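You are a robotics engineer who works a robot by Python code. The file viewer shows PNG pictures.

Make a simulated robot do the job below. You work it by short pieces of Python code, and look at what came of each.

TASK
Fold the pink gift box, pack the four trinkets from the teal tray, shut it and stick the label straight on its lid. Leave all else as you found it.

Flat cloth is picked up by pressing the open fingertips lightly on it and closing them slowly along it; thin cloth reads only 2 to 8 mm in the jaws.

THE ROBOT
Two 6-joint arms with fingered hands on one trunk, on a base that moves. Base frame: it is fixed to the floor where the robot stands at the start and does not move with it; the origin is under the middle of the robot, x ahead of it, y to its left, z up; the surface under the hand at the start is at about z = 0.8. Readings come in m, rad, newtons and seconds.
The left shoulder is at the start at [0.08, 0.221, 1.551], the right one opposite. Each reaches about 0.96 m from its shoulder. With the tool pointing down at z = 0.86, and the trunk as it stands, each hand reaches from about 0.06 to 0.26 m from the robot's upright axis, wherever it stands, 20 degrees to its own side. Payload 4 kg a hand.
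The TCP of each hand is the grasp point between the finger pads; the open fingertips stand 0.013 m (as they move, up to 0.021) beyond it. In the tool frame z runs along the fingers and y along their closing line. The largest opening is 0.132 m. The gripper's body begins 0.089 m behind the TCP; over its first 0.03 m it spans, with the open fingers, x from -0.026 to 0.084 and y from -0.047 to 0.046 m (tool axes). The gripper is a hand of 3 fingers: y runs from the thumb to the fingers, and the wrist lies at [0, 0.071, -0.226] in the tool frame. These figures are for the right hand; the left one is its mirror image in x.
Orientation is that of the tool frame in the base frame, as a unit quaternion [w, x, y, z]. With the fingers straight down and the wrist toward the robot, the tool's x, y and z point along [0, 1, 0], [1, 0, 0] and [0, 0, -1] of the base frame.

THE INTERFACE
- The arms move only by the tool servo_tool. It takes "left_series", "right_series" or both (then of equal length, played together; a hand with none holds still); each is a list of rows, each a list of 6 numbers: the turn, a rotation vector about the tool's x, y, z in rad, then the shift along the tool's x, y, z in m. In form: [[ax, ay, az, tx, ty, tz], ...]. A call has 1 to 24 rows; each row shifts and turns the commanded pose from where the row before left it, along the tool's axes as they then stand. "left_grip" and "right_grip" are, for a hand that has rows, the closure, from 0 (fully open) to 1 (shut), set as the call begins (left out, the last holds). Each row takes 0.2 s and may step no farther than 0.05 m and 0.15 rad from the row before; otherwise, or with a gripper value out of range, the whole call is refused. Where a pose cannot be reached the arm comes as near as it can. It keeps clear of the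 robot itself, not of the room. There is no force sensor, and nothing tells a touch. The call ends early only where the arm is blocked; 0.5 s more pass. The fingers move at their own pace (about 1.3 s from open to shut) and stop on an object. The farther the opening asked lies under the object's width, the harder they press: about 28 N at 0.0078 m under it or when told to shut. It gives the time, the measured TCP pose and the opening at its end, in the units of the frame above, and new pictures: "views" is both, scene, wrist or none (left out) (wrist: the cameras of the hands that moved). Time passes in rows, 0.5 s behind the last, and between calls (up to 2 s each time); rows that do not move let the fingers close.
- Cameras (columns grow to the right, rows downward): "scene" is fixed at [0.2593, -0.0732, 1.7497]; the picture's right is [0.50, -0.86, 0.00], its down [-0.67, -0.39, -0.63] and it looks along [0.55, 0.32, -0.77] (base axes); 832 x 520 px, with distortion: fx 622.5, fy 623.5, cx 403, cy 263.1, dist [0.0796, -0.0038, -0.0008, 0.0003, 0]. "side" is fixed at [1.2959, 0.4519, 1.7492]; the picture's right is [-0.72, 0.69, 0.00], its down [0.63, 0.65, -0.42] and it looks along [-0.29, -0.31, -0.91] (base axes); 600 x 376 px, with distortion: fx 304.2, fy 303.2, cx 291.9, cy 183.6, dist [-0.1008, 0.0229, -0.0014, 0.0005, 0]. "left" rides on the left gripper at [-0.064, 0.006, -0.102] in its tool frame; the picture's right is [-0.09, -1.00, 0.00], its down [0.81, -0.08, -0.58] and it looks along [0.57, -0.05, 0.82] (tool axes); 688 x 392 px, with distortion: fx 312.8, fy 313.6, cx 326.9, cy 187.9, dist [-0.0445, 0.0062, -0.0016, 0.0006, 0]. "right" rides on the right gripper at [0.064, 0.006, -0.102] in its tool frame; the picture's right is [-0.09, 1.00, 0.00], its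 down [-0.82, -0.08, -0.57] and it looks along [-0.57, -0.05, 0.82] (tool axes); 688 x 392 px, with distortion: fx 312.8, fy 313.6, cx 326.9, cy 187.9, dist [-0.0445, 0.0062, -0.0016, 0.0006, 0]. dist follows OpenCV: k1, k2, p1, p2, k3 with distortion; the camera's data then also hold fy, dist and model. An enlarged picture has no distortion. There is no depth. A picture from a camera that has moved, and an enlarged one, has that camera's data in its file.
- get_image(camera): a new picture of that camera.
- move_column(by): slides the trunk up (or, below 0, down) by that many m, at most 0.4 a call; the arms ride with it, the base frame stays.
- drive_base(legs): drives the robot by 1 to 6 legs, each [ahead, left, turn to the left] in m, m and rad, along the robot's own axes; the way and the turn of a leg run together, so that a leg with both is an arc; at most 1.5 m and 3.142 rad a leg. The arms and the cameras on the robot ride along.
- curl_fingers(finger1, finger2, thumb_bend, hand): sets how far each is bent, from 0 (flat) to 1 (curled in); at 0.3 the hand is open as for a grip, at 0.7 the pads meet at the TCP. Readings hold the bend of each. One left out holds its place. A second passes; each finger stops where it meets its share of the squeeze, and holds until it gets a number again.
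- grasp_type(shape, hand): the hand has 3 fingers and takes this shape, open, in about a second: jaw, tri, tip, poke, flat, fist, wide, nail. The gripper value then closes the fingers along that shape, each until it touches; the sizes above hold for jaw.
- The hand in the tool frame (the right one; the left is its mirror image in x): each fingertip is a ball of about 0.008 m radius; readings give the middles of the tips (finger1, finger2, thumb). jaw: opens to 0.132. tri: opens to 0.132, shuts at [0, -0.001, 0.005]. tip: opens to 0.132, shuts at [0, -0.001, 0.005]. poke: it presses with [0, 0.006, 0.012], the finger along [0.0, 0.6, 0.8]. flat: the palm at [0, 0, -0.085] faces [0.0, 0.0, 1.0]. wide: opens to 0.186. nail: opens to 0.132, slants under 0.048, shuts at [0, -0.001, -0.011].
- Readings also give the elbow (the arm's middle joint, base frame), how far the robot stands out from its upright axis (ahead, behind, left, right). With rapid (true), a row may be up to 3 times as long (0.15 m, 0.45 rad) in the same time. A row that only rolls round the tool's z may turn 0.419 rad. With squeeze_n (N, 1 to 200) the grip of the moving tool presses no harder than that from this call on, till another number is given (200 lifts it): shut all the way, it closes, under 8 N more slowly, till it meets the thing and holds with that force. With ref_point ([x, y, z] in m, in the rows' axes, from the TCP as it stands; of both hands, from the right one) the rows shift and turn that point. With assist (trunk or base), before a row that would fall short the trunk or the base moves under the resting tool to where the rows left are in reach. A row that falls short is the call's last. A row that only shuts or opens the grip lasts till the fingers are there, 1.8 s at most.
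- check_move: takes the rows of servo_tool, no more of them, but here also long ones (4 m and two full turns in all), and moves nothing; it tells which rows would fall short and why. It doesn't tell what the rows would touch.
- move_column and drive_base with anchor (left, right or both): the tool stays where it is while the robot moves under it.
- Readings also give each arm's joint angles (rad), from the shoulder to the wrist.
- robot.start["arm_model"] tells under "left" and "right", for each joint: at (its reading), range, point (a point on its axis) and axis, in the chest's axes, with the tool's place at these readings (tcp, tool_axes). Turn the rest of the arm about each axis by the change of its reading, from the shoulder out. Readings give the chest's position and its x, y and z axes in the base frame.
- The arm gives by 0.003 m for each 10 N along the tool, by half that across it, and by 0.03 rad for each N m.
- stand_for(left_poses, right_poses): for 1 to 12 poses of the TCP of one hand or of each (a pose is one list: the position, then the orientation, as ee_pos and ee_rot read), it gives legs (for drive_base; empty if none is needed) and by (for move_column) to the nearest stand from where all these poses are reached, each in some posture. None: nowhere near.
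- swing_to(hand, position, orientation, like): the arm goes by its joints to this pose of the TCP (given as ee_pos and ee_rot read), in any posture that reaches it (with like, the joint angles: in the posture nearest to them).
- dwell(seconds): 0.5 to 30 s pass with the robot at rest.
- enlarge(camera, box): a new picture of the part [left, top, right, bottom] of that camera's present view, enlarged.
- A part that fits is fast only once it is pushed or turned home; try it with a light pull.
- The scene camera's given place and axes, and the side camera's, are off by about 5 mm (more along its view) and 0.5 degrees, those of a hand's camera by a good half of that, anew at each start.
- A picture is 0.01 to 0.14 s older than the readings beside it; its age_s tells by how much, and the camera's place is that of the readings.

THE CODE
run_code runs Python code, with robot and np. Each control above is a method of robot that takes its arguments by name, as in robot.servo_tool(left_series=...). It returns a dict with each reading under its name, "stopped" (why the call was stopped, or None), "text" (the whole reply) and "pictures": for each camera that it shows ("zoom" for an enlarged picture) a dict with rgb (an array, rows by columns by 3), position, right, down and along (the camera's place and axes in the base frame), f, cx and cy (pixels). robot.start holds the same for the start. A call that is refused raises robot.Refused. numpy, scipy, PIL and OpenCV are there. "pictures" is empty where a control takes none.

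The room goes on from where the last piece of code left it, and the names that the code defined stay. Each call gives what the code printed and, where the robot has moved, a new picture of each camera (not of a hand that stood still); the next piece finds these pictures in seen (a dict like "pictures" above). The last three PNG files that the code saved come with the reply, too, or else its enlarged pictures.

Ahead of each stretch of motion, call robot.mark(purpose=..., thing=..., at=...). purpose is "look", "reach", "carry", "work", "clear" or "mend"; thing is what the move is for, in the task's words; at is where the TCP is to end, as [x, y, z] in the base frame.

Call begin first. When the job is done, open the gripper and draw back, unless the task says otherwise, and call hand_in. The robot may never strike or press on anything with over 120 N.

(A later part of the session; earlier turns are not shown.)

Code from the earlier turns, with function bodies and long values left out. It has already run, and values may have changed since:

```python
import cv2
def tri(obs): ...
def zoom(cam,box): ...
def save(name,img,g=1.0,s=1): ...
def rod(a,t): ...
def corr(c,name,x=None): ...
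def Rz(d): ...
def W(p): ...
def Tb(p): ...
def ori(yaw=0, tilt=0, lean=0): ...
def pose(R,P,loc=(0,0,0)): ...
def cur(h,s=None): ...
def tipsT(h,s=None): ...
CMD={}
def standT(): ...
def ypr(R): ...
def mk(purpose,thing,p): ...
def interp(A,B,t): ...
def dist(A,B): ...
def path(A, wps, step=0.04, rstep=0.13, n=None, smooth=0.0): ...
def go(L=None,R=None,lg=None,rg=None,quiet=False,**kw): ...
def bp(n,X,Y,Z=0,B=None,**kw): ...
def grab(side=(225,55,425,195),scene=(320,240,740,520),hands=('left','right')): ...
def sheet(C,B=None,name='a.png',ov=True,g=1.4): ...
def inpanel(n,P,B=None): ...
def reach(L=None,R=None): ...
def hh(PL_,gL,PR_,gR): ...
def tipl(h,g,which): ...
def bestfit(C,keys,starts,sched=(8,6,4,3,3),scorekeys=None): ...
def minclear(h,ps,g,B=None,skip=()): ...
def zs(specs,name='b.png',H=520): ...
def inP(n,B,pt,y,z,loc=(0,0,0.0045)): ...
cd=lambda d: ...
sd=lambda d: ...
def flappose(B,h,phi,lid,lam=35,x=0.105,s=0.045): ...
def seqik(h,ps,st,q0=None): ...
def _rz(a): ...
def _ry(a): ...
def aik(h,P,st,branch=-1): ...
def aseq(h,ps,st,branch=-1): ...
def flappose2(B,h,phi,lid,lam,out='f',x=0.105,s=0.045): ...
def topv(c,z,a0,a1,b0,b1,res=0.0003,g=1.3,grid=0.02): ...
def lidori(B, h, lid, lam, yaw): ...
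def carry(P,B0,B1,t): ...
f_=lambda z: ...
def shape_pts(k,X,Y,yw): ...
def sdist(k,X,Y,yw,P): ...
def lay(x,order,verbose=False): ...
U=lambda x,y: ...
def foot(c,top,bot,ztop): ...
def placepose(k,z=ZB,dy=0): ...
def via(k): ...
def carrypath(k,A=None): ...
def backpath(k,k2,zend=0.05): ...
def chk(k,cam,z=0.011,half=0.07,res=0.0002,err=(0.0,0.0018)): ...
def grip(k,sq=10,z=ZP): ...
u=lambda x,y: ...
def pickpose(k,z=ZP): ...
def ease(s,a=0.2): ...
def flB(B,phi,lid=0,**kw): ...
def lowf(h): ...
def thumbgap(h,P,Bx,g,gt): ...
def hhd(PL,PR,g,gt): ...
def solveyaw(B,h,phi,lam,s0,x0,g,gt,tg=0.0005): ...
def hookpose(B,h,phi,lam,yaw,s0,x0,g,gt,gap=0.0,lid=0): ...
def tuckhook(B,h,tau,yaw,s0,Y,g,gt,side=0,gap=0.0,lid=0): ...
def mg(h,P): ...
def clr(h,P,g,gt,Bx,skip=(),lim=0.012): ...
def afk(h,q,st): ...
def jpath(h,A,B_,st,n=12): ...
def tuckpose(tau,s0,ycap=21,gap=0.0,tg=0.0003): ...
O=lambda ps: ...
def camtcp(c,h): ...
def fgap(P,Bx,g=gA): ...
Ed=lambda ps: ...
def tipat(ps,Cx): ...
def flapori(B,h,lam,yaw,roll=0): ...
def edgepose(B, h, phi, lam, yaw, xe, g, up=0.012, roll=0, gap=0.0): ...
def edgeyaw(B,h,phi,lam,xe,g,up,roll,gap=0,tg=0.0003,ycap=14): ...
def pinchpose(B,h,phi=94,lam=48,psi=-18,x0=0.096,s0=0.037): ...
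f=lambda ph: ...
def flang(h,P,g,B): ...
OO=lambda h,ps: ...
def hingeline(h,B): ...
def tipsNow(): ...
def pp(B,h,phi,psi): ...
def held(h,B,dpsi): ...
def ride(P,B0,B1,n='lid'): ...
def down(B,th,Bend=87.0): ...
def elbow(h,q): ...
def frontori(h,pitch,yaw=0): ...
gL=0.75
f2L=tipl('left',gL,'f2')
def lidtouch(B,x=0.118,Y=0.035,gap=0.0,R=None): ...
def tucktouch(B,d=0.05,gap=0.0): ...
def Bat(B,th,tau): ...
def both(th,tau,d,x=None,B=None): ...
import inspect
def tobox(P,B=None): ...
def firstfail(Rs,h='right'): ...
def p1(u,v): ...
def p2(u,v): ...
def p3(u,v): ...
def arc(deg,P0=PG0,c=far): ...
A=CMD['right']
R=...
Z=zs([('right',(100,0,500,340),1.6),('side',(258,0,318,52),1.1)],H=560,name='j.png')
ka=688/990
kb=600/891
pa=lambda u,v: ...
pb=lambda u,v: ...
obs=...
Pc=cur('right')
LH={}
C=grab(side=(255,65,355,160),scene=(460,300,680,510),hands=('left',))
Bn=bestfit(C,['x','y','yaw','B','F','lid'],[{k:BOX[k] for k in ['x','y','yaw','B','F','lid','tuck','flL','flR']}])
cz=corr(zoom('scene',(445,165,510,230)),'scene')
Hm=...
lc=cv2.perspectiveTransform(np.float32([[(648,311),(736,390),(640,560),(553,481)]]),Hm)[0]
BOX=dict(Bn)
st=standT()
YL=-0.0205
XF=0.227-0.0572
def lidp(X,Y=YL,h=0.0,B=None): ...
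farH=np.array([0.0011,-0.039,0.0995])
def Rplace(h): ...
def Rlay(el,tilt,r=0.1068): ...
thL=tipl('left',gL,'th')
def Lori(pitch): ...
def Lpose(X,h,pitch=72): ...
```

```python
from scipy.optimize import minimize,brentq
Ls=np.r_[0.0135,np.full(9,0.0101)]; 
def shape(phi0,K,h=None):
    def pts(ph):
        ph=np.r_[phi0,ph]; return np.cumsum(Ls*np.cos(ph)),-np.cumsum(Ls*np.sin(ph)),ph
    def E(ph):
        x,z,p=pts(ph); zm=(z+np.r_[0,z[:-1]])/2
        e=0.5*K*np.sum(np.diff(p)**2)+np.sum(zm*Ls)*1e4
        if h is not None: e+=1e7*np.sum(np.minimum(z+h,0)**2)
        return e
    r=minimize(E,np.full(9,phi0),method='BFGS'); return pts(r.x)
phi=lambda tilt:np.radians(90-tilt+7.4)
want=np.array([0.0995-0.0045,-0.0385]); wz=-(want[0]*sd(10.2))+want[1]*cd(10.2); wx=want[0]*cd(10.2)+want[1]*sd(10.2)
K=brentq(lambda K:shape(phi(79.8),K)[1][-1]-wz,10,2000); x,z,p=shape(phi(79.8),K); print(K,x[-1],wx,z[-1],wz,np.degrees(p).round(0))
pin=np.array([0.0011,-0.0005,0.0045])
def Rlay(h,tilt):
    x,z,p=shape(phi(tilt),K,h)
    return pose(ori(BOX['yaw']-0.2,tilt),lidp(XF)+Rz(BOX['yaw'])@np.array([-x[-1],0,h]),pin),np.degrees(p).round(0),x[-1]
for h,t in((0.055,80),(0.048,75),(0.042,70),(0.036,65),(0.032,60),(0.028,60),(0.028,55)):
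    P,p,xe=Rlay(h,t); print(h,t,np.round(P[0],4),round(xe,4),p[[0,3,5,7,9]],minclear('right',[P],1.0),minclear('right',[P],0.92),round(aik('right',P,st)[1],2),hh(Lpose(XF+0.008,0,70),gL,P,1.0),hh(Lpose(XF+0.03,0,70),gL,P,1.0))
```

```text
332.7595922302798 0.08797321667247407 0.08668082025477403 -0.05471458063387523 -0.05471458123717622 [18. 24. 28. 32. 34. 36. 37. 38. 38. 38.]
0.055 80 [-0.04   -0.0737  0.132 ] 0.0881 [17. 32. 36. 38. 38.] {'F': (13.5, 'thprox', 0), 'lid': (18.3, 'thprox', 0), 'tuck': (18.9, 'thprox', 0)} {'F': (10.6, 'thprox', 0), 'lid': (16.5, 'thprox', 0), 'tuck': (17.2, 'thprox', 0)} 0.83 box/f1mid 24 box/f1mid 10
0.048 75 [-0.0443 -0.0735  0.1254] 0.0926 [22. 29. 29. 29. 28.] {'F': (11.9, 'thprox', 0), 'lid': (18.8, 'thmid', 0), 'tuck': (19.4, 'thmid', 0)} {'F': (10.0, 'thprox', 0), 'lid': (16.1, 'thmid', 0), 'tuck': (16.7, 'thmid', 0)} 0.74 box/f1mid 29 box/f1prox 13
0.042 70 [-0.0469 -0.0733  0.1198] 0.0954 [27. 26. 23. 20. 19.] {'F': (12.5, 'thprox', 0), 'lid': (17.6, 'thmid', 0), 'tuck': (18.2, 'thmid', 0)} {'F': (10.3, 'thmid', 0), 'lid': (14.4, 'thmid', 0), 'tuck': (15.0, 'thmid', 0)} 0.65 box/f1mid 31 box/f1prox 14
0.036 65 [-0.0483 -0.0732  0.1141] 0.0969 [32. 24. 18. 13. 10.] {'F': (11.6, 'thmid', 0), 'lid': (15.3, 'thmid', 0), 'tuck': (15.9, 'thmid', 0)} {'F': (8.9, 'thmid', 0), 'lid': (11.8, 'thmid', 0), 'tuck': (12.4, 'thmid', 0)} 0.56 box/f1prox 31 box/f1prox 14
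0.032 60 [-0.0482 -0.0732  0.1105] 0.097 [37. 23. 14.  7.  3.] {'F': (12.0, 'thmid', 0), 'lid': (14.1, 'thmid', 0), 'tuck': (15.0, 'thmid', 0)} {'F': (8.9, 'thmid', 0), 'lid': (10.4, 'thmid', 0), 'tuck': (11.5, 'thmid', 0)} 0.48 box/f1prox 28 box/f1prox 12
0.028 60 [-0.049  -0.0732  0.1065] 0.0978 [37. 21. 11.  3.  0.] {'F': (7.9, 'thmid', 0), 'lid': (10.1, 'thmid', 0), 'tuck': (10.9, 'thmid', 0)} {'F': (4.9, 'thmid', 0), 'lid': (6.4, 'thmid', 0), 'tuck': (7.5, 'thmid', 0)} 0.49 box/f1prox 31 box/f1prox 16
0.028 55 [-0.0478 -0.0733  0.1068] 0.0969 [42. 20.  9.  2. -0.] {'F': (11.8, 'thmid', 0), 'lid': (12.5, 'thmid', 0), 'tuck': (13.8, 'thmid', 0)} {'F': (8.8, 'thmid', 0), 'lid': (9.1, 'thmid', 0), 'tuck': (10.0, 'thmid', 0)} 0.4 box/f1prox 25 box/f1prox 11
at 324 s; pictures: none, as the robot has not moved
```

```python
def ease(A,wps,n,**kw):
    fine=[A]+path(A,wps,n=200,**kw); u=np.arange(1,n+1)/n; s=u-0.65*np.sin(2*np.pi*u)/(2*np.pi)
    return [fine[int(round(x*200))] for x in s]
Rpre=Rplace(0.012); Lh=Lpose(XF+0.004,0.062,70)
A=CMD['right']
R=ease(A,[(np.array([-0.045,-0.17,0.165]),interp(A,Rpre,0.8)[1]),Rpre],16,smooth=1.5)
AL=CMD['left']
L=ease(AL,[(np.array([-0.04,-0.045,0.145]),interp(AL,Lh,0.45)[1]),Lh],11,smooth=0.8); L+= [Lh]*(len(R)-len(L))
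print(max(dist(a,b)[0] for a,b in zip([A]+R,R)),reach(L,R),[hh(l,gL,r_,1.0) for l,r_ in zip(L,R)][-6:],minclear('left',L,gL),minclear('right',R,1.0))
if reach(L,R).startswith('every'):
    mk('carry','label',Rpre[0])
    go(L,R)
    C=grab(side=(255,55,355,150),scene=(480,320,680,510))
    sheet(C,BOX,name='m.png',ov=False,g=1.25)
```

```text
0.0412128615077727 every row is in reach ['thprox/f1tip 50', 'thprox/f1tip 46', 'thprox/f2tip 47', 'thmid/f2tip 51', 'thmid/f2tip 54', 'thmid/f2tip 58'] {} {}
NOTE ["left joints allow a turn about the tool's z of: [0.873, -1.222]", "right joints allow a turn about the tool's z of: [1.571, -3.665]"]
left [ 0.0508 -0.0787  0.1524] yaw,tilt,lean [ 72.2   5.8 -19.4] gap 0.0336  err(mm) [-0.4  0.7  0.4] rot [-0.2  0.1  0.1]
   tips [[0.0701, -0.0585, 0.1538], [0.0477, -0.0518, 0.1465], [0.0452, -0.1025, 0.1474]] q [-0.25   0.817  0.925  0.621 -1.468  1.419]
right [-0.0383 -0.0718  0.1434] yaw,tilt,lean [-3.5 80.   0.1] gap 0.0001  err(mm) [ 0.6  1.7 -0.1] rot [ 0.1 -0.   0.3]
   tips [[-0.0318, -0.0598, 0.149], [-0.0329, -0.0842, 0.1485], [-0.0364, -0.0717, 0.1359]] q [-0.553  0.187  1.592 -0.412 -1.206  0.656]
t 328.3 stand [-0.709 -0.077  0.581  0.279] stopped None
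at 328 s; pictures: scene, right, left, side, m.png
```

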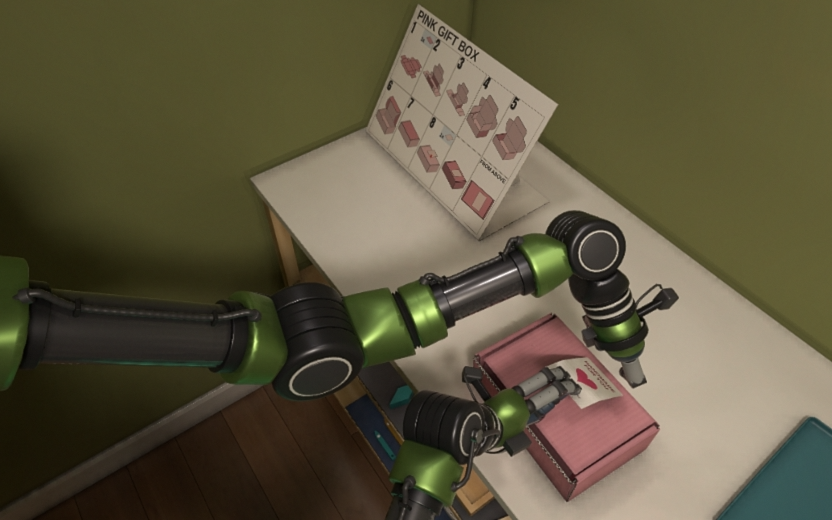

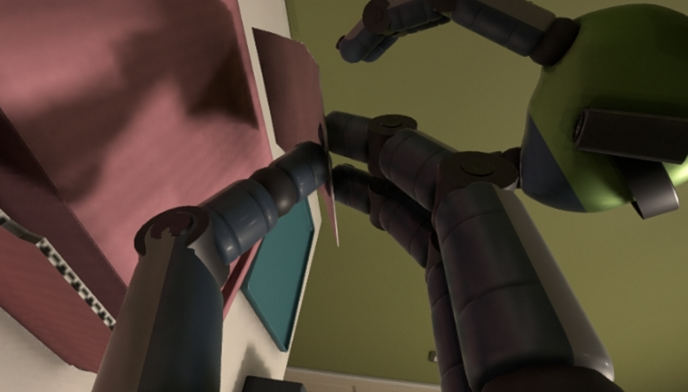

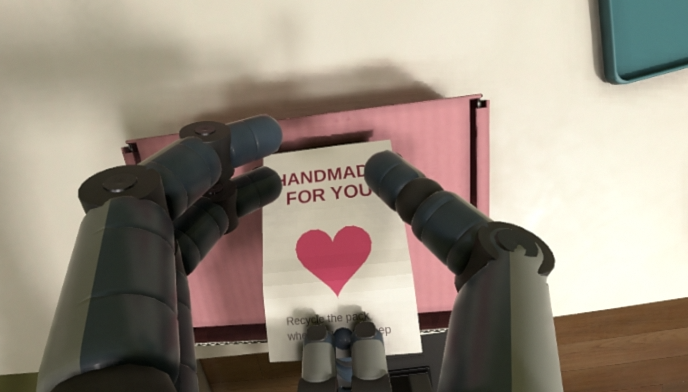

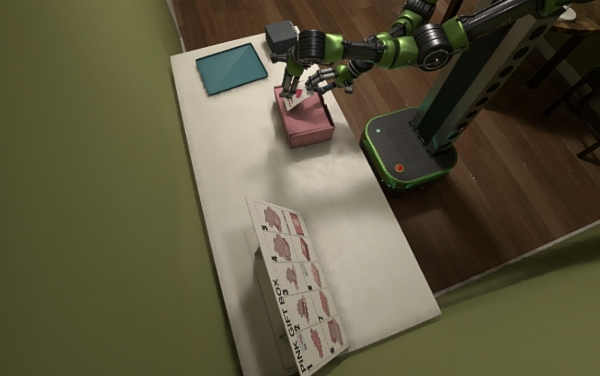

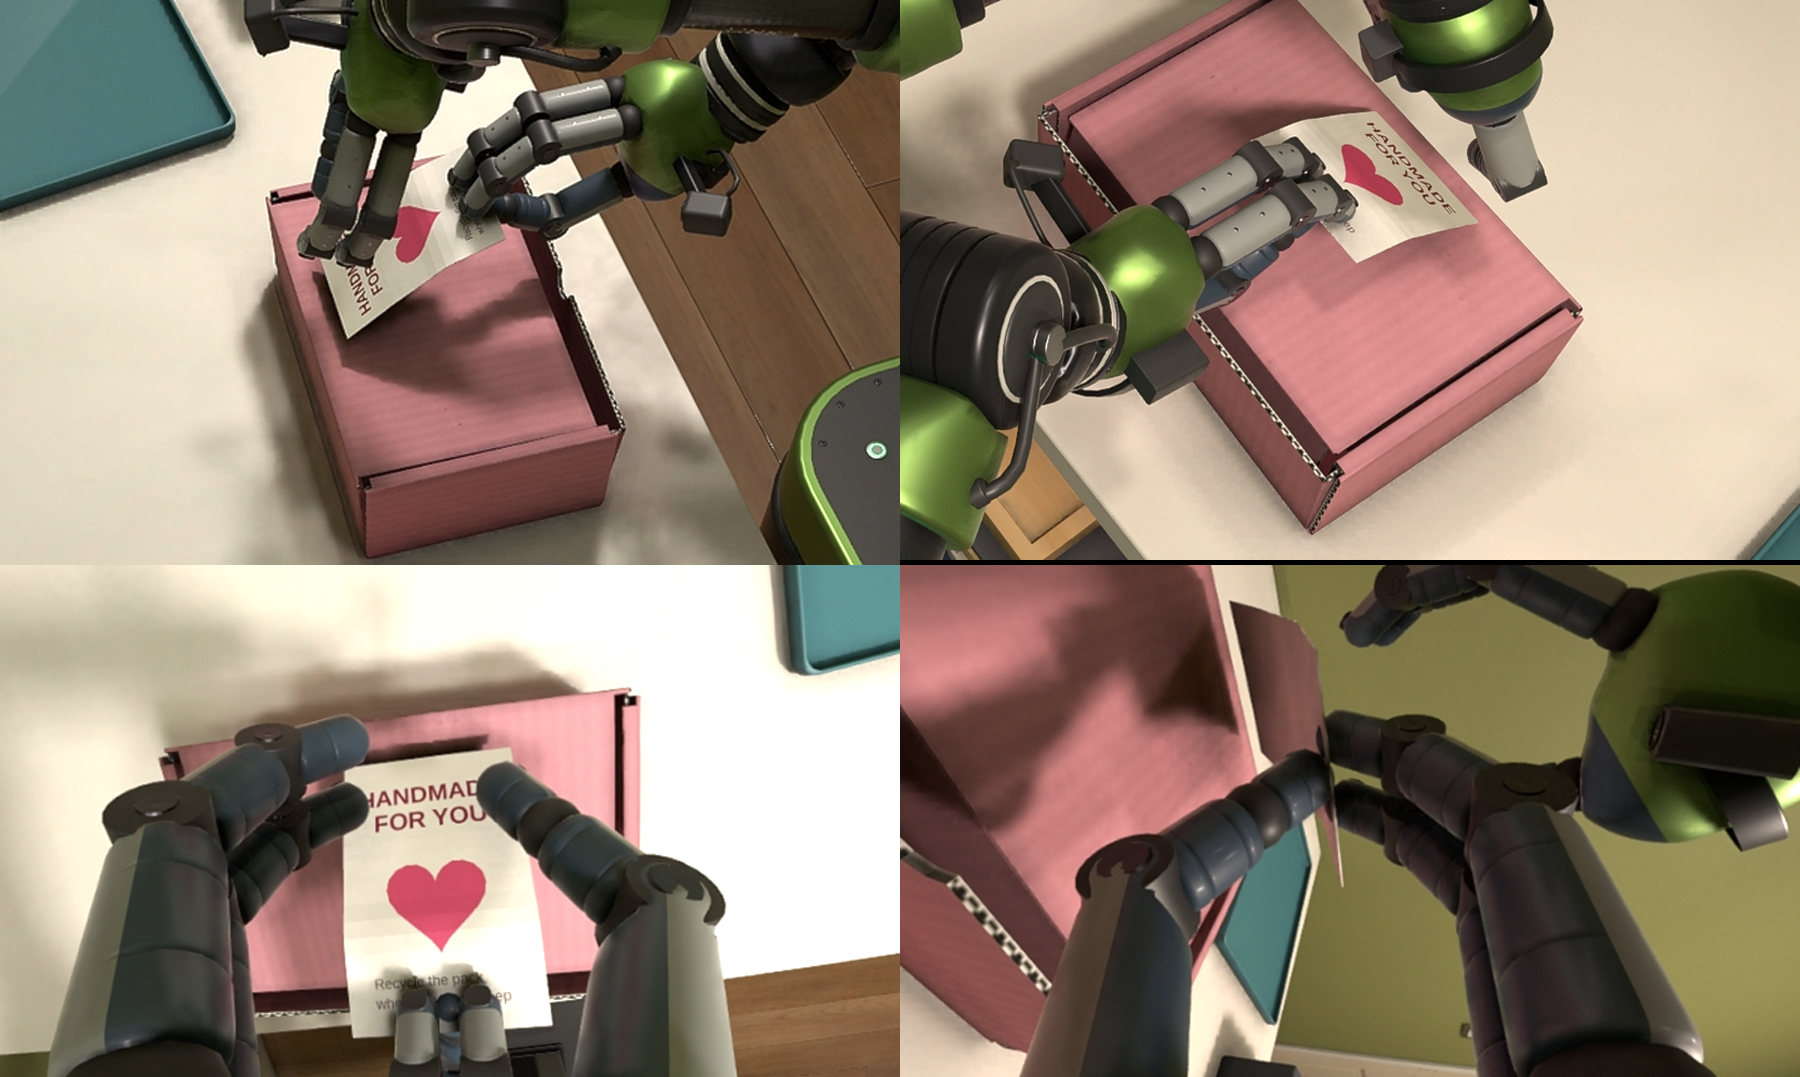

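```python
Bn=bestfit(C,['x','y','yaw','B','F','lid'],[{k:BOX[k] for k in ['x','y','yaw','B','F','lid','tuck','flL','flR']}])
def px(n,u,v): k=C[n]['rgb'].shape[1]/900; return (C[n],np.array([(u+0.5)*k-0.5,(v+0.5)*k-0.5]))
obs={'FL':[px('side',348,339),px('scene',467,111),px('right',330,36)],'FR':[px('scene',578,221),px('left',511,183),px('right',367,195)],
     'NL':[px('side',506,238),px('scene',352,139),px('left',353,472),px('right',416,84)],'NR':[px('scene',454,263),px('left',552,461),px('right',442,322)]}
LQ={}
for k,o in obs.items():
    p,res=tri(o); p=Tb(p); LQ[k]=inpanel('lid',p,Bn); print(k,np.round(p,4),'lid',np.round(LQ[k],4),'hand',np.round((p-cur('right')[0])@cur('right')[1],4),[r_.tolist() for r_ in res])
ang=lambda v:np.degrees(np.arctan2(v[1],v[0]))
print('sides',ang((LQ['NL']-LQ['FL'])[:2]),ang((LQ['NR']-LQ['FR'])[:2]),'ends',ang((LQ['FL']-LQ['FR'])[:2])-90,ang((LQ['NL']-LQ['NR'])[:2])-90,'far mid',(LQ['FL']+LQ['FR'])/2,XF,YL)
ims=[topv(C['left'],0.076,-0.10,0.09,-0.19,0.08,0.0004,1.1),topv(C['left'],0.088,-0.10,0.09,-0.19,0.08,0.0004,1.1)]
save('n.png',np.hstack(ims))
```

```text
{'x': -0.0077, 'y': -0.0534, 'yaw': -3.6, 'B': 87.6, 'F': 84.8, 'lid': 93.6} n [571, 612, 247, 140] med 0.93
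FL [ 0.0532 -0.0366  0.0885] lid [ 0.171   0.0206 -0.015 ] hand [ 0.0406 -0.0387  0.0974] [[2.0, 1.3], [3.4, 0.3], [0.8, -0.0]]
FR [ 0.048  -0.1146  0.0913] lid [ 0.1713 -0.0576 -0.0178] hand [-0.0375 -0.0359  0.0965] [[-1.5, 2.6], [2.2, -0.3], [1.0, -3.0]]
NL [-0.0417 -0.0324  0.1477] lid [ 0.2648  0.0188 -0.0762] hand [ 0.0391  0.0032 -0.0064] [[0.2, 1.0], [-1.7, 0.7], [-1.2, -2.4], [5.4, 4.8]]
NR [-0.0475 -0.108   0.147 ] lid [ 0.2658 -0.057  -0.0755] hand [-0.0367  0.0024 -0.0074] [[-0.9, 0.9], [-1.0, -2.0], [2.2, 0.6]]
sides -1.060041514867136 0.3477217678793507 ends 0.19580612634094052 0.7616508629004528 far mid [ 0.1711 -0.0185 -0.0164] 0.1698 -0.0205
at 328 s; pictures: n.png
```

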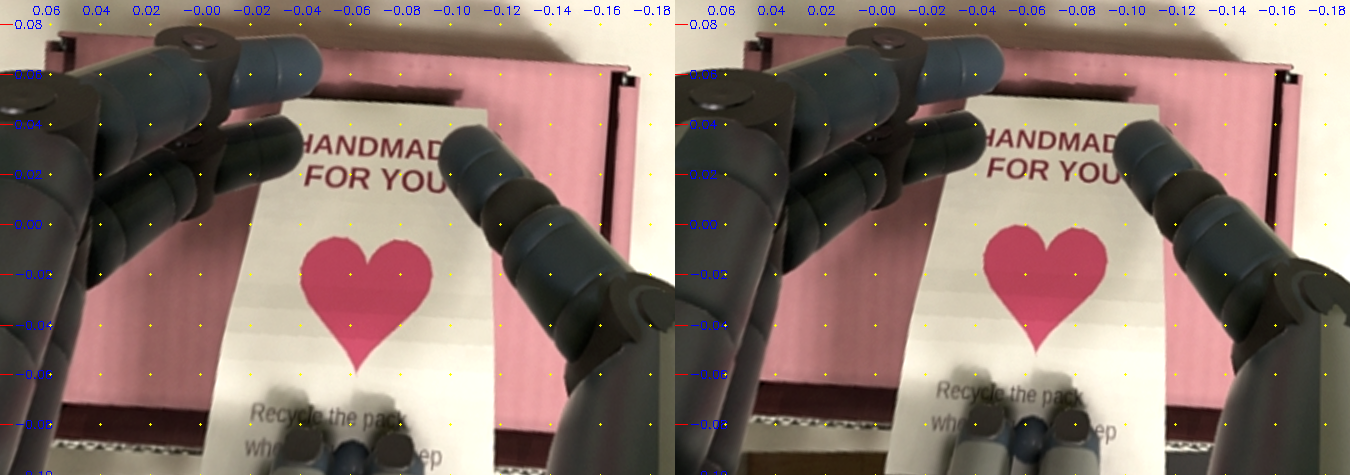

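```python
off=np.array([0.0008,-0.0018,0.0])
sh=lambda P,o=off:(P[0]+o,P[1])
R=[sh(Rplace(0.007)),sh(Rplace(0.0025))]+[sh(Rlay(h,t)[0]) for h,t in((0.0535,79),(0.049,75.5),(0.044,71),(0.039,67),(0.034,62.5),(0.030,59),(0.028,57))]
hs=[0.062,0.061,0.059,0.055,0.049,0.042,0.034,0.027,0.022]
L=[Lpose(XF+0.005,h,70) for h in hs]
print(reach(L,R),[hh(l,gL,r_,1.0) for l,r_ in zip(L,R)],minclear('right',R,1.0))
mk('carry','label',R[-1][0])
go(L,R)
C=grab(side=(255,55,355,150),scene=(480,320,680,510))
sheet(C,BOX,name='o.png',ov=False,g=1.25)
```

```text
every row is in reach ['thmid/f2tip 57', 'thmid/f2tip 58', 'thmid/f2tip 60', 'thmid/f2tip 63', 'thmid/f2tip 65', 'box/f1prox 60', 'box/f1prox 54', 'box/f1prox 48', 'box/f1prox 44'] {'F': (10.4, 'thmid', 8), 'lid': (11.5, 'thmid', 8), 'tuck': (12.7, 'thmid', 8)}
NOTE ["left joints allow a turn about the tool's z of: [0.524, -0.698]", "right joints allow a turn about the tool's z of: [2.094, -0.349]"]
left [ 0.0519 -0.0796  0.1119] yaw,tilt,lean [ 72.2   5.8 -19.4] gap 0.0336  err(mm) [ 1.1 -0.2 -0.1] rot [-0.2  0.1  0.1]
   tips [[0.0712, -0.0594, 0.1133], [0.0488, -0.0527, 0.106], [0.0463, -0.1034, 0.1069]] q [-0.25   0.815  0.808  0.632 -1.372  1.349]
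right [-0.0475 -0.0737  0.1064] yaw,tilt,lean [-3.7 57.   0. ] gap 0.0001  err(mm) [-0.   1.3 -0.2] rot [ 0.  -0.   0.1]
   tips [[-0.0392, -0.0618, 0.1093], [-0.0406, -0.0862, 0.1087], [-0.0487, -0.0734, 0.0987]] q [-0.49   0.309  1.532 -0.159 -1.585  0.538]
Traceback (most recent call last):
  File "code282", line 8, in <module>
    go(L,R)
    ~~^^^^^
  File "code15", line 63, in go
    if not quiet: show([h for h,x in(('left',L),('right',R)) if x is not None])
                  ~~~~^^^^^^^^^^^^^^^^^^^^^^^^^^^^^^^^^^^^^^^^^^^^^^^^^^^^^^^^^
  File "code12", line 17, in show
    print('t',ST['t'],'stand',np.round(standT(),3),'stopped',ST.get('stopped'))
                                       ~~~~~~^^
  File "code12", line 7, in standT
    c=Tb(ST['chest position']); return (c[0],c[1],c[2],np.degrees(ST['robot x, y, heading'][2]-ang))
                                                                  ~~~~~~~~~~~~~~~~~~~~~~~~~~~~^~~~
TypeError: unsupported operand type(s) for -: 'float' and 'function'
at 331 s; pictures: scene, right, left, side
```

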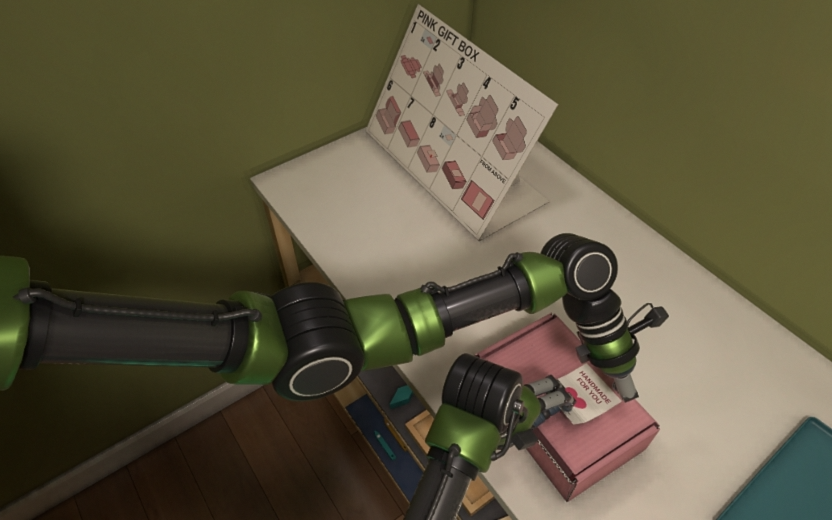

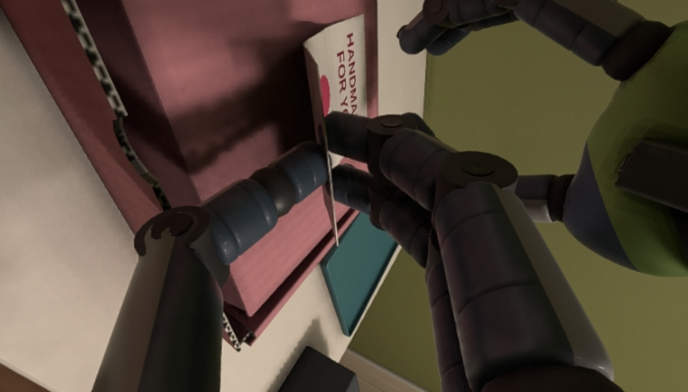

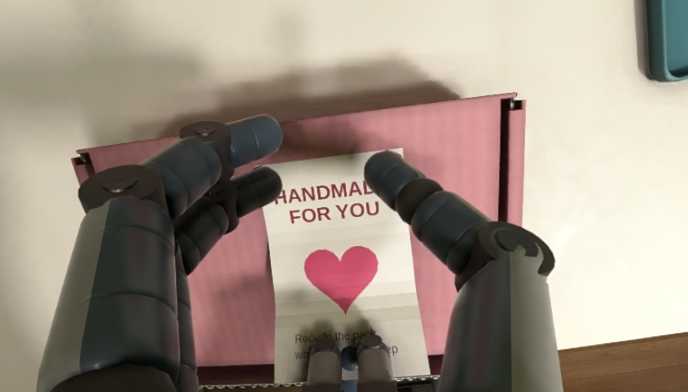

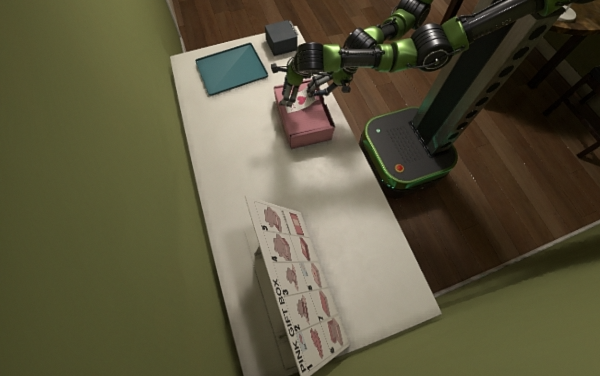

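```python
adeg=ang
v_=W(np.array([1.0,0,0]))-W(np.zeros(3)); ang=np.arctan2(v_[1],v_[0]); print(np.round(standT(),3))
import dis,types
mine={'far','axl','off','sh','px','K','Ls','phi','shape','pin','lc','Hm','pa','pb','ka','kb','p1','p2','p3','k1','k3','hs','arc','ease','ang','want','wx','wz','seq','obs','er','cpt','nm','e','mid','LC','LM','LH','LQ','Z','q0','R2','A2','s2','cr','cz','cl'}
def gl(co):
    s={i.argval for i in dis.get_instructions(co) if i.opname=='LOAD_GLOBAL'}
    for c_ in co.co_consts:
        if isinstance(c_,types.CodeType): s|=gl(c_)
    return s
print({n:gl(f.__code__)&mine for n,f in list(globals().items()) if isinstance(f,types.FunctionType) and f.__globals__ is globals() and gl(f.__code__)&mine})
C=grab(side=(255,55,355,150),scene=(480,320,680,510))
sheet(C,BOX,name='o.png',ov=False,g=1.25)
save('p.png',np.hstack([topv(C[n],0.076,-0.10,0.09,-0.19,0.08,0.0003,1.15) for n in('left','scene')]))
```

```text
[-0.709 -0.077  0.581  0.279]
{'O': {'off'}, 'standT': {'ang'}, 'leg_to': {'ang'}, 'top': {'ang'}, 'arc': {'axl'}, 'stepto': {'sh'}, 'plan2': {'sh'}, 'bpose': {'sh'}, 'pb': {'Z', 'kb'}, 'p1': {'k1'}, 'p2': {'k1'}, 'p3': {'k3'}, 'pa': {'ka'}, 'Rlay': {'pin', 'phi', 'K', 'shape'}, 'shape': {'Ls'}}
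at 331 s; pictures: o.png, p.png
```

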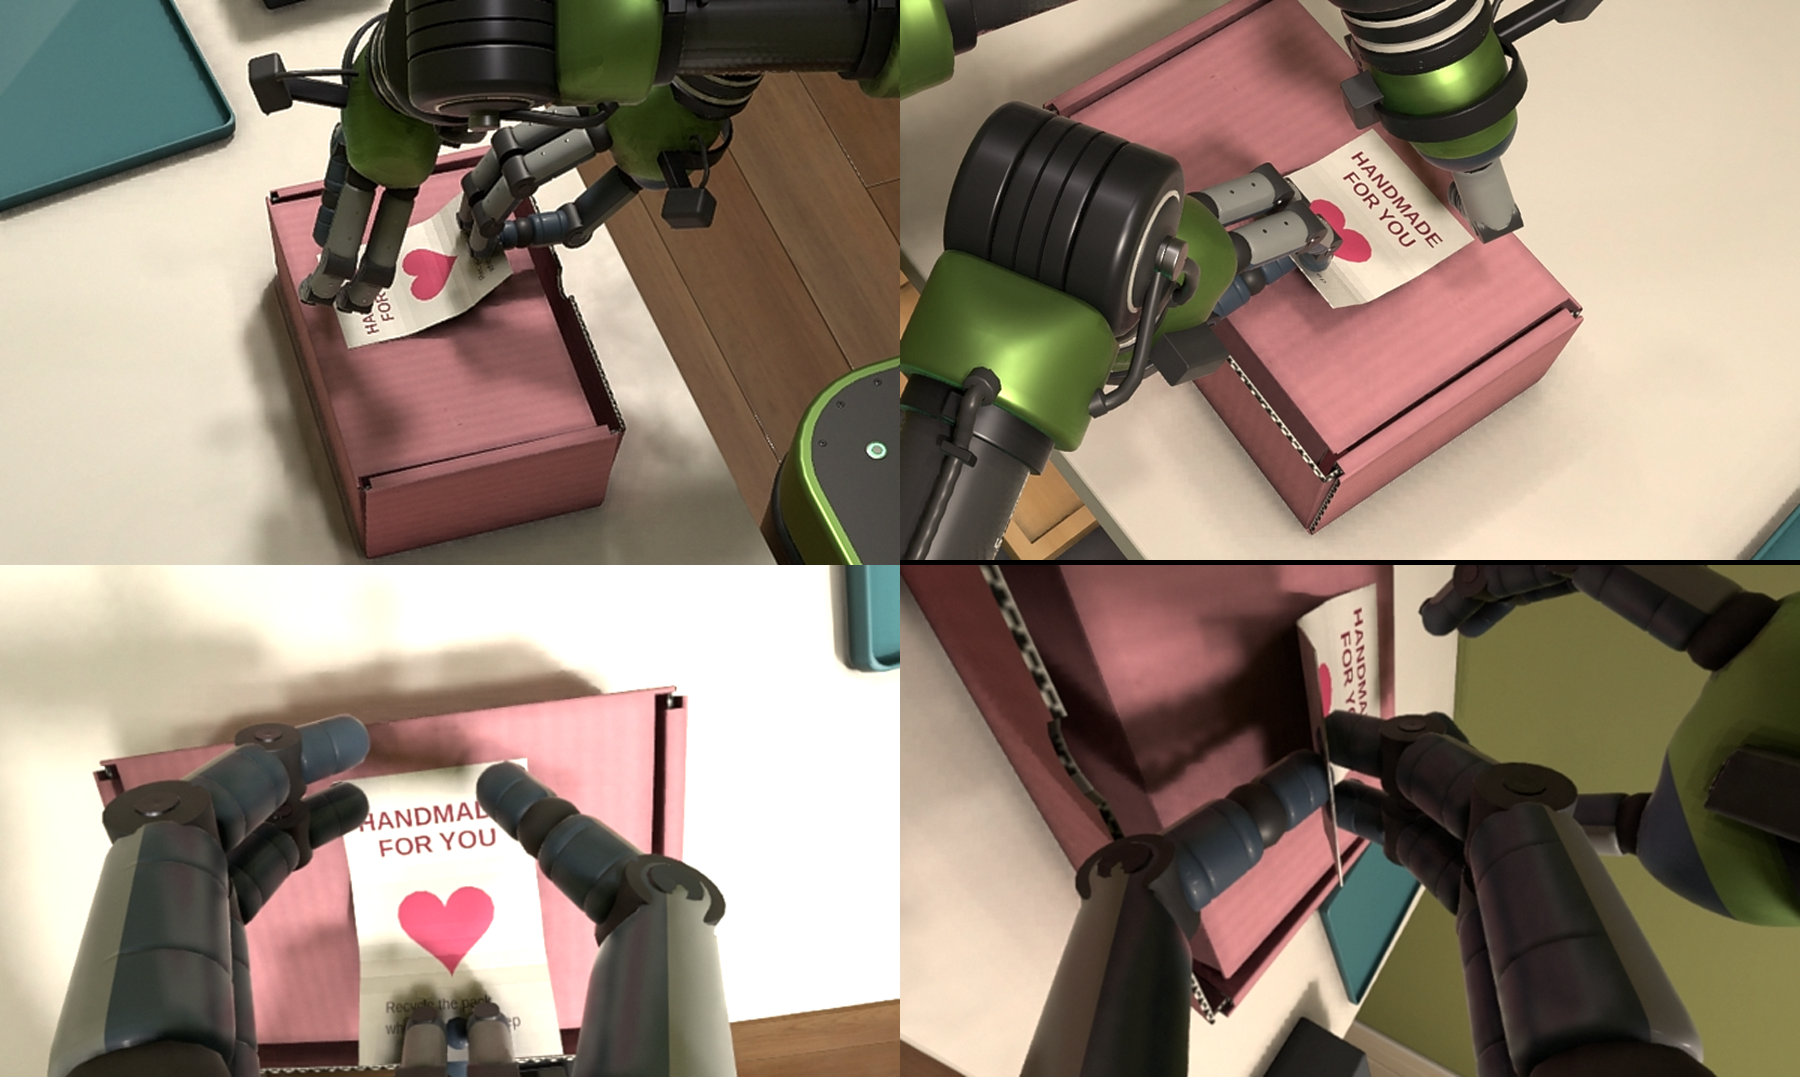

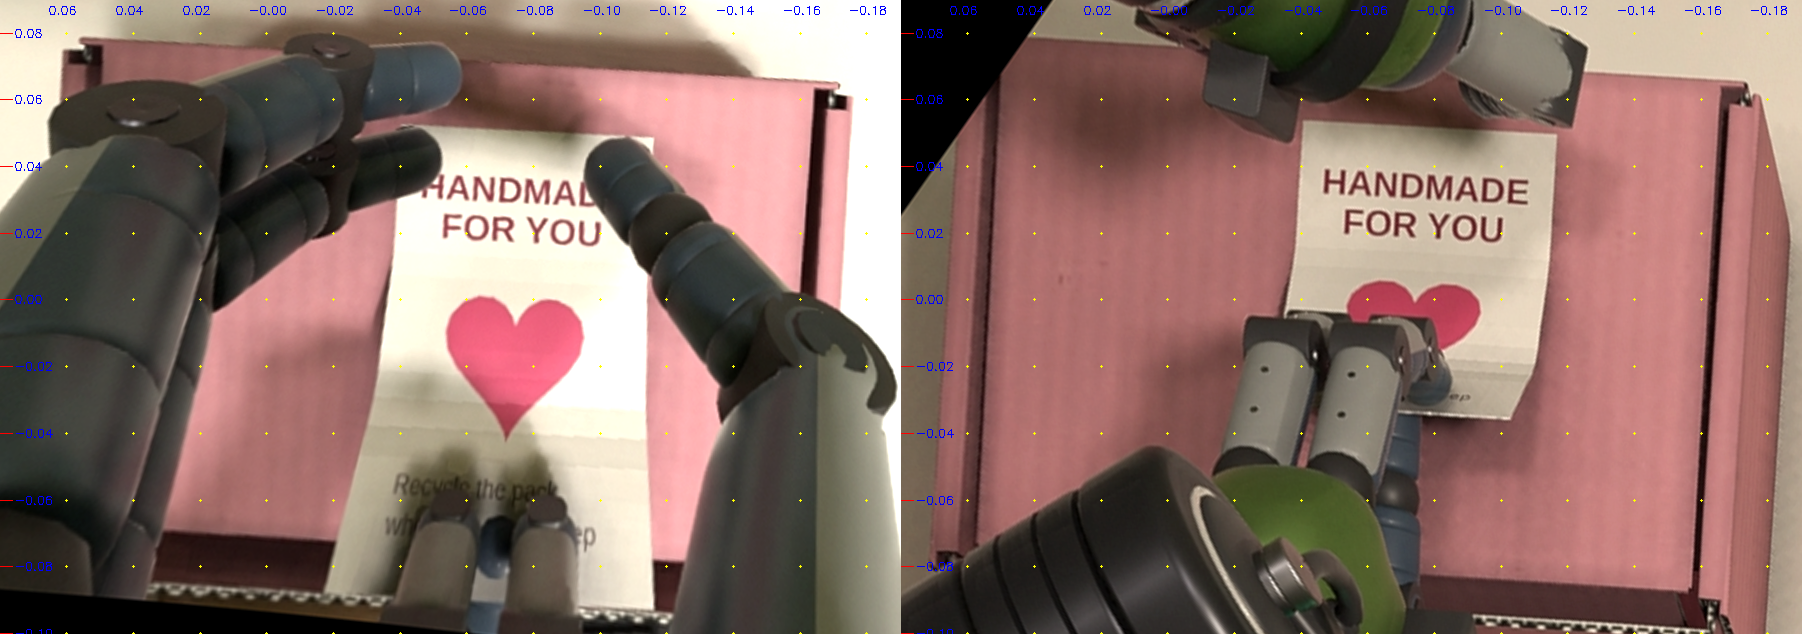

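```python
eL=np.array([0.0008,-0.0002,0.0])
LP=lambda X,h,p=70:(Lpose(X,h,p)[0]-eL,Lpose(X,h,p)[1])
L=[LP(XF+0.005,0.012),LP(XF+0.005,0.004),LP(XF+0.005,-0.0005),LP(XF+0.005,-0.003),LP(XF+0.011,-0.003),LP(XF+0.018,-0.003)]
print(reach(L,None),[hh(l,gL,CMD['right'],0.9) for l in L[-3:]])
mk('work','label: press its far end on the lid',L[-1][0])
go(L,None)
t_=tipsNow()
print([np.round(inpanel('lid',p,BOX),4).tolist() for p in tipsT('left')])
C=grab(side=(255,55,355,150),scene=(480,320,680,510))
sheet(C,BOX,name='q.png',ov=False,g=1.25)
```

```text
every row is in reach ['box/f1prox 23', 'box/f1prox 18', 'box/f1prox 13']
NOTE ["left joints allow a turn about the tool's z of: [0.524, -0.698]"]
left [ 0.0397 -0.0796  0.0911] yaw,tilt,lean [ 72.4   5.4 -19.8] gap 0.0327  err(mm) [ 2.2 -1.2  4.4] rot [-0.7 -0.2  0.1]
   tips [[0.059, -0.0594, 0.0924], [0.0366, -0.0528, 0.085], [0.0351, -0.1024, 0.0854]] q [-0.251  0.77   0.829  0.641 -1.344  1.333]
t 332.3 stand [-0.71  -0.078  0.582  0.279] stopped None
[[0.1641, -0.0011, -0.0187], [0.187, 0.0041, -0.0117], [0.1854, -0.0455, -0.0121]]
at 332 s; pictures: scene, left, side, q.png
```

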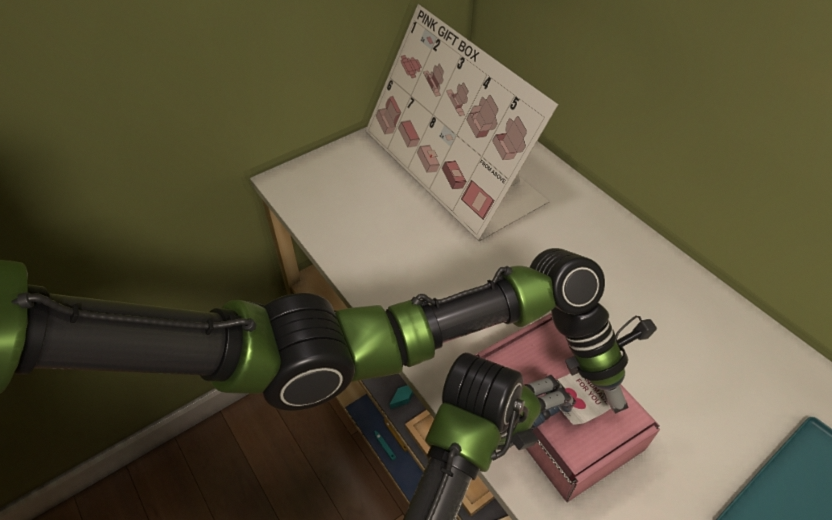

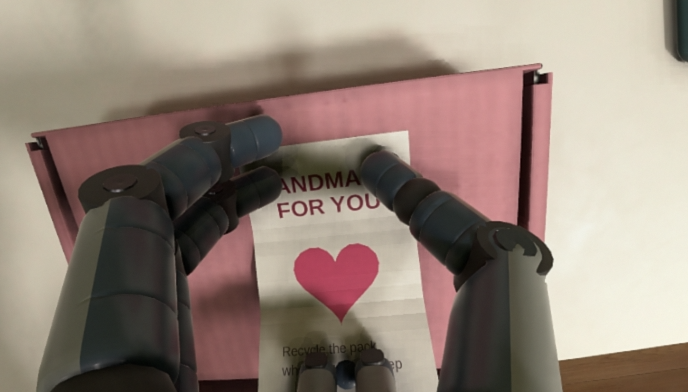

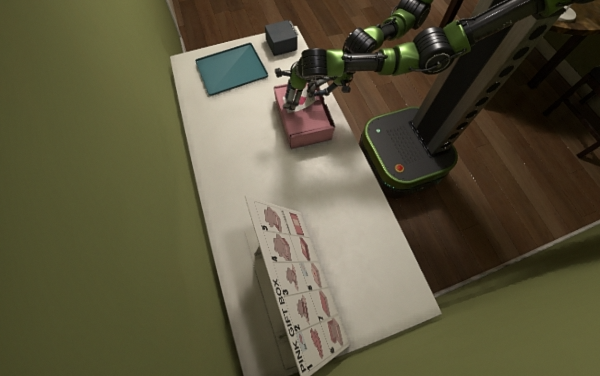

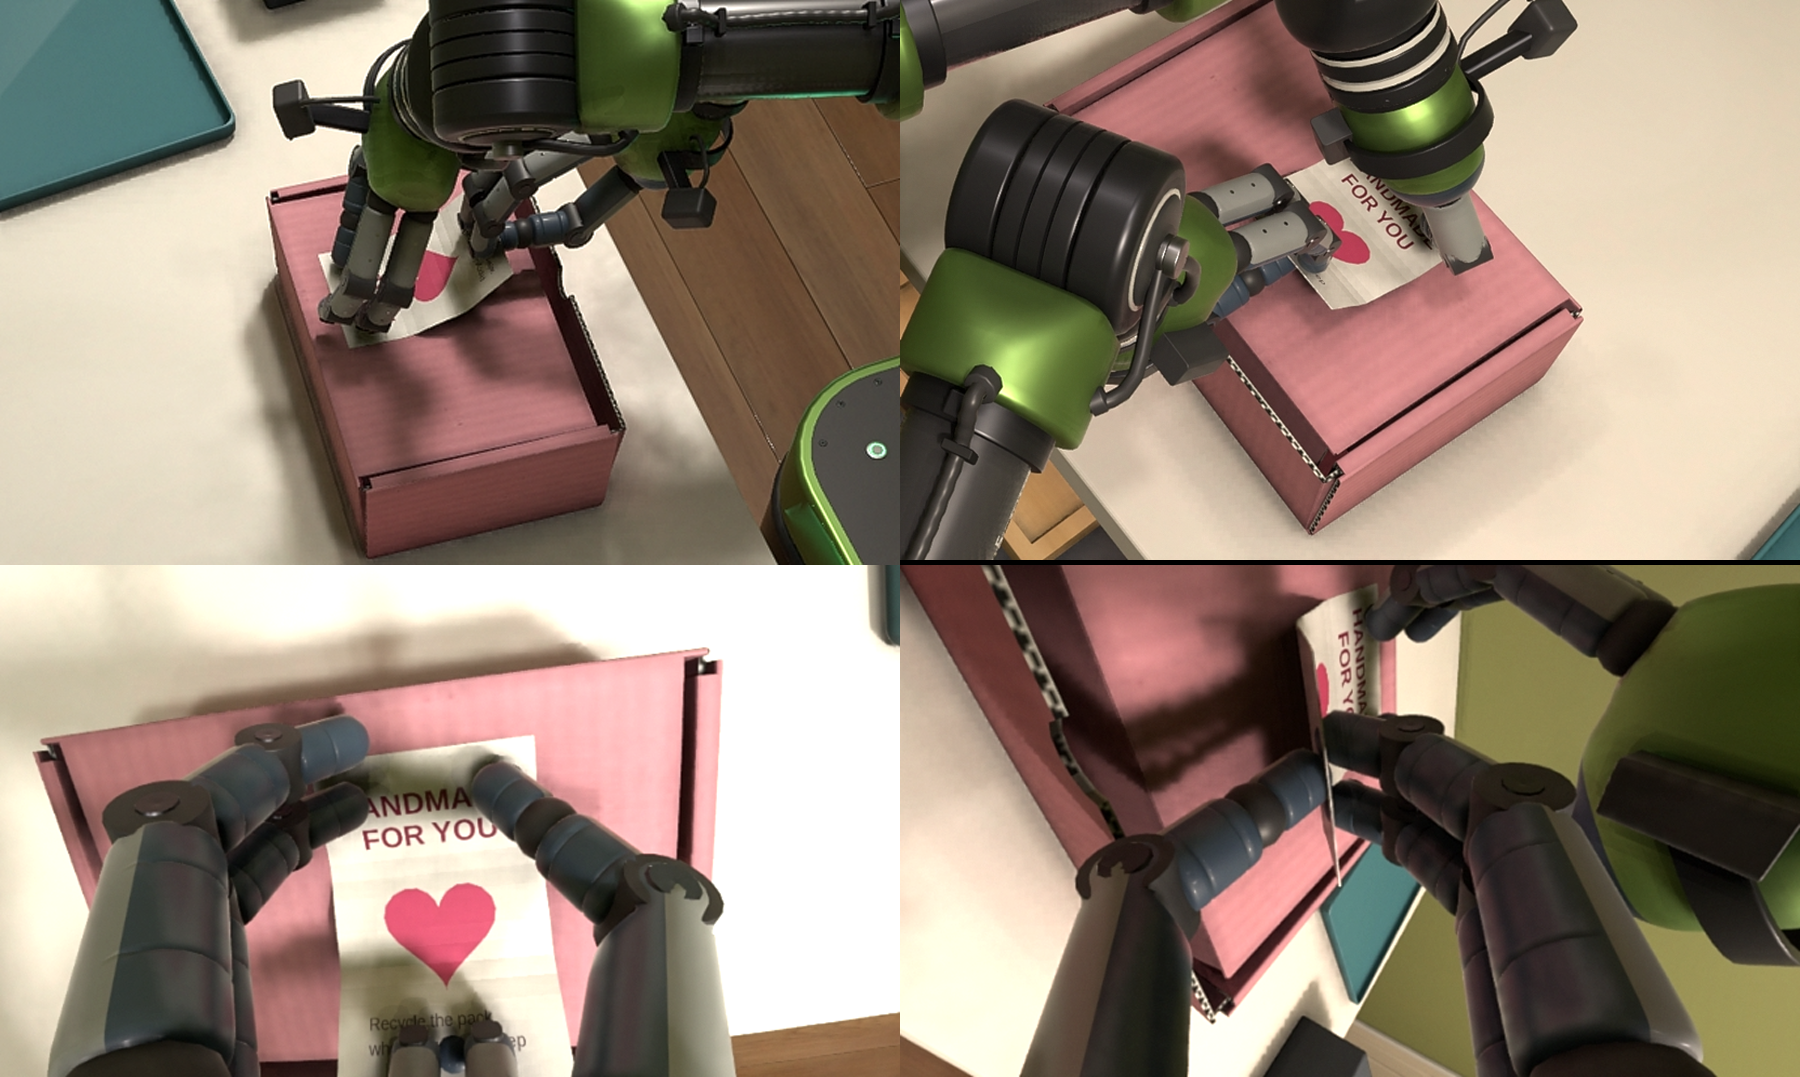

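```python
A=CMD['right']; u=Rz(BOX['yaw'])@np.array([-1.0,0,0])
R=[(A[0]+u*d+np.array([0,db,dz]),A[1]) for d,db,dz in((0.002,0,0.001),(0.009,0,0.002),(0.020,0,0.003),(0.036,-0.002,0.006),(0.056,-0.008,0.012),(0.072,-0.016,0.018))]
print(reach(None,R),minclear('right',R,0.9),[hh(cur('left'),gL,r_,0.9) for r_ in R[:2]])
mk('clear','label',R[-1][0])
go(None,R,rg=0.9)
C=grab(side=(255,55,355,150),scene=(480,320,680,510))
sheet(C,BOX,name='r.png',ov=False,g=1.25)
```

```text
every row is in reach {'F': (7.2, 'thmid', 0), 'lid': (8.1, 'thmid', 0), 'tuck': (8.8, 'thmid', 0)} ['box/f1prox 18', 'box/f1prox 23']
NOTE ["right joints allow a turn about the tool's z of: [2.094, -0.524]"]
right [-0.1204 -0.0866  0.1249] yaw,tilt,lean [-3.6 56.8 -0. ] gap 0.0169  err(mm) [-1.1 -0.1  0.3] rot [-0.   0.2  0.2]
   tips [[-0.1073, -0.0758, 0.1335], [-0.1095, -0.0995, 0.1341], [-0.1274, -0.0857, 0.108]] q [-0.545  0.143  1.808 -0.173 -1.703  0.571]
t 334.2 stand [-0.71  -0.078  0.583  0.279] stopped None
at 334 s; pictures: scene, right, side, r.png
```

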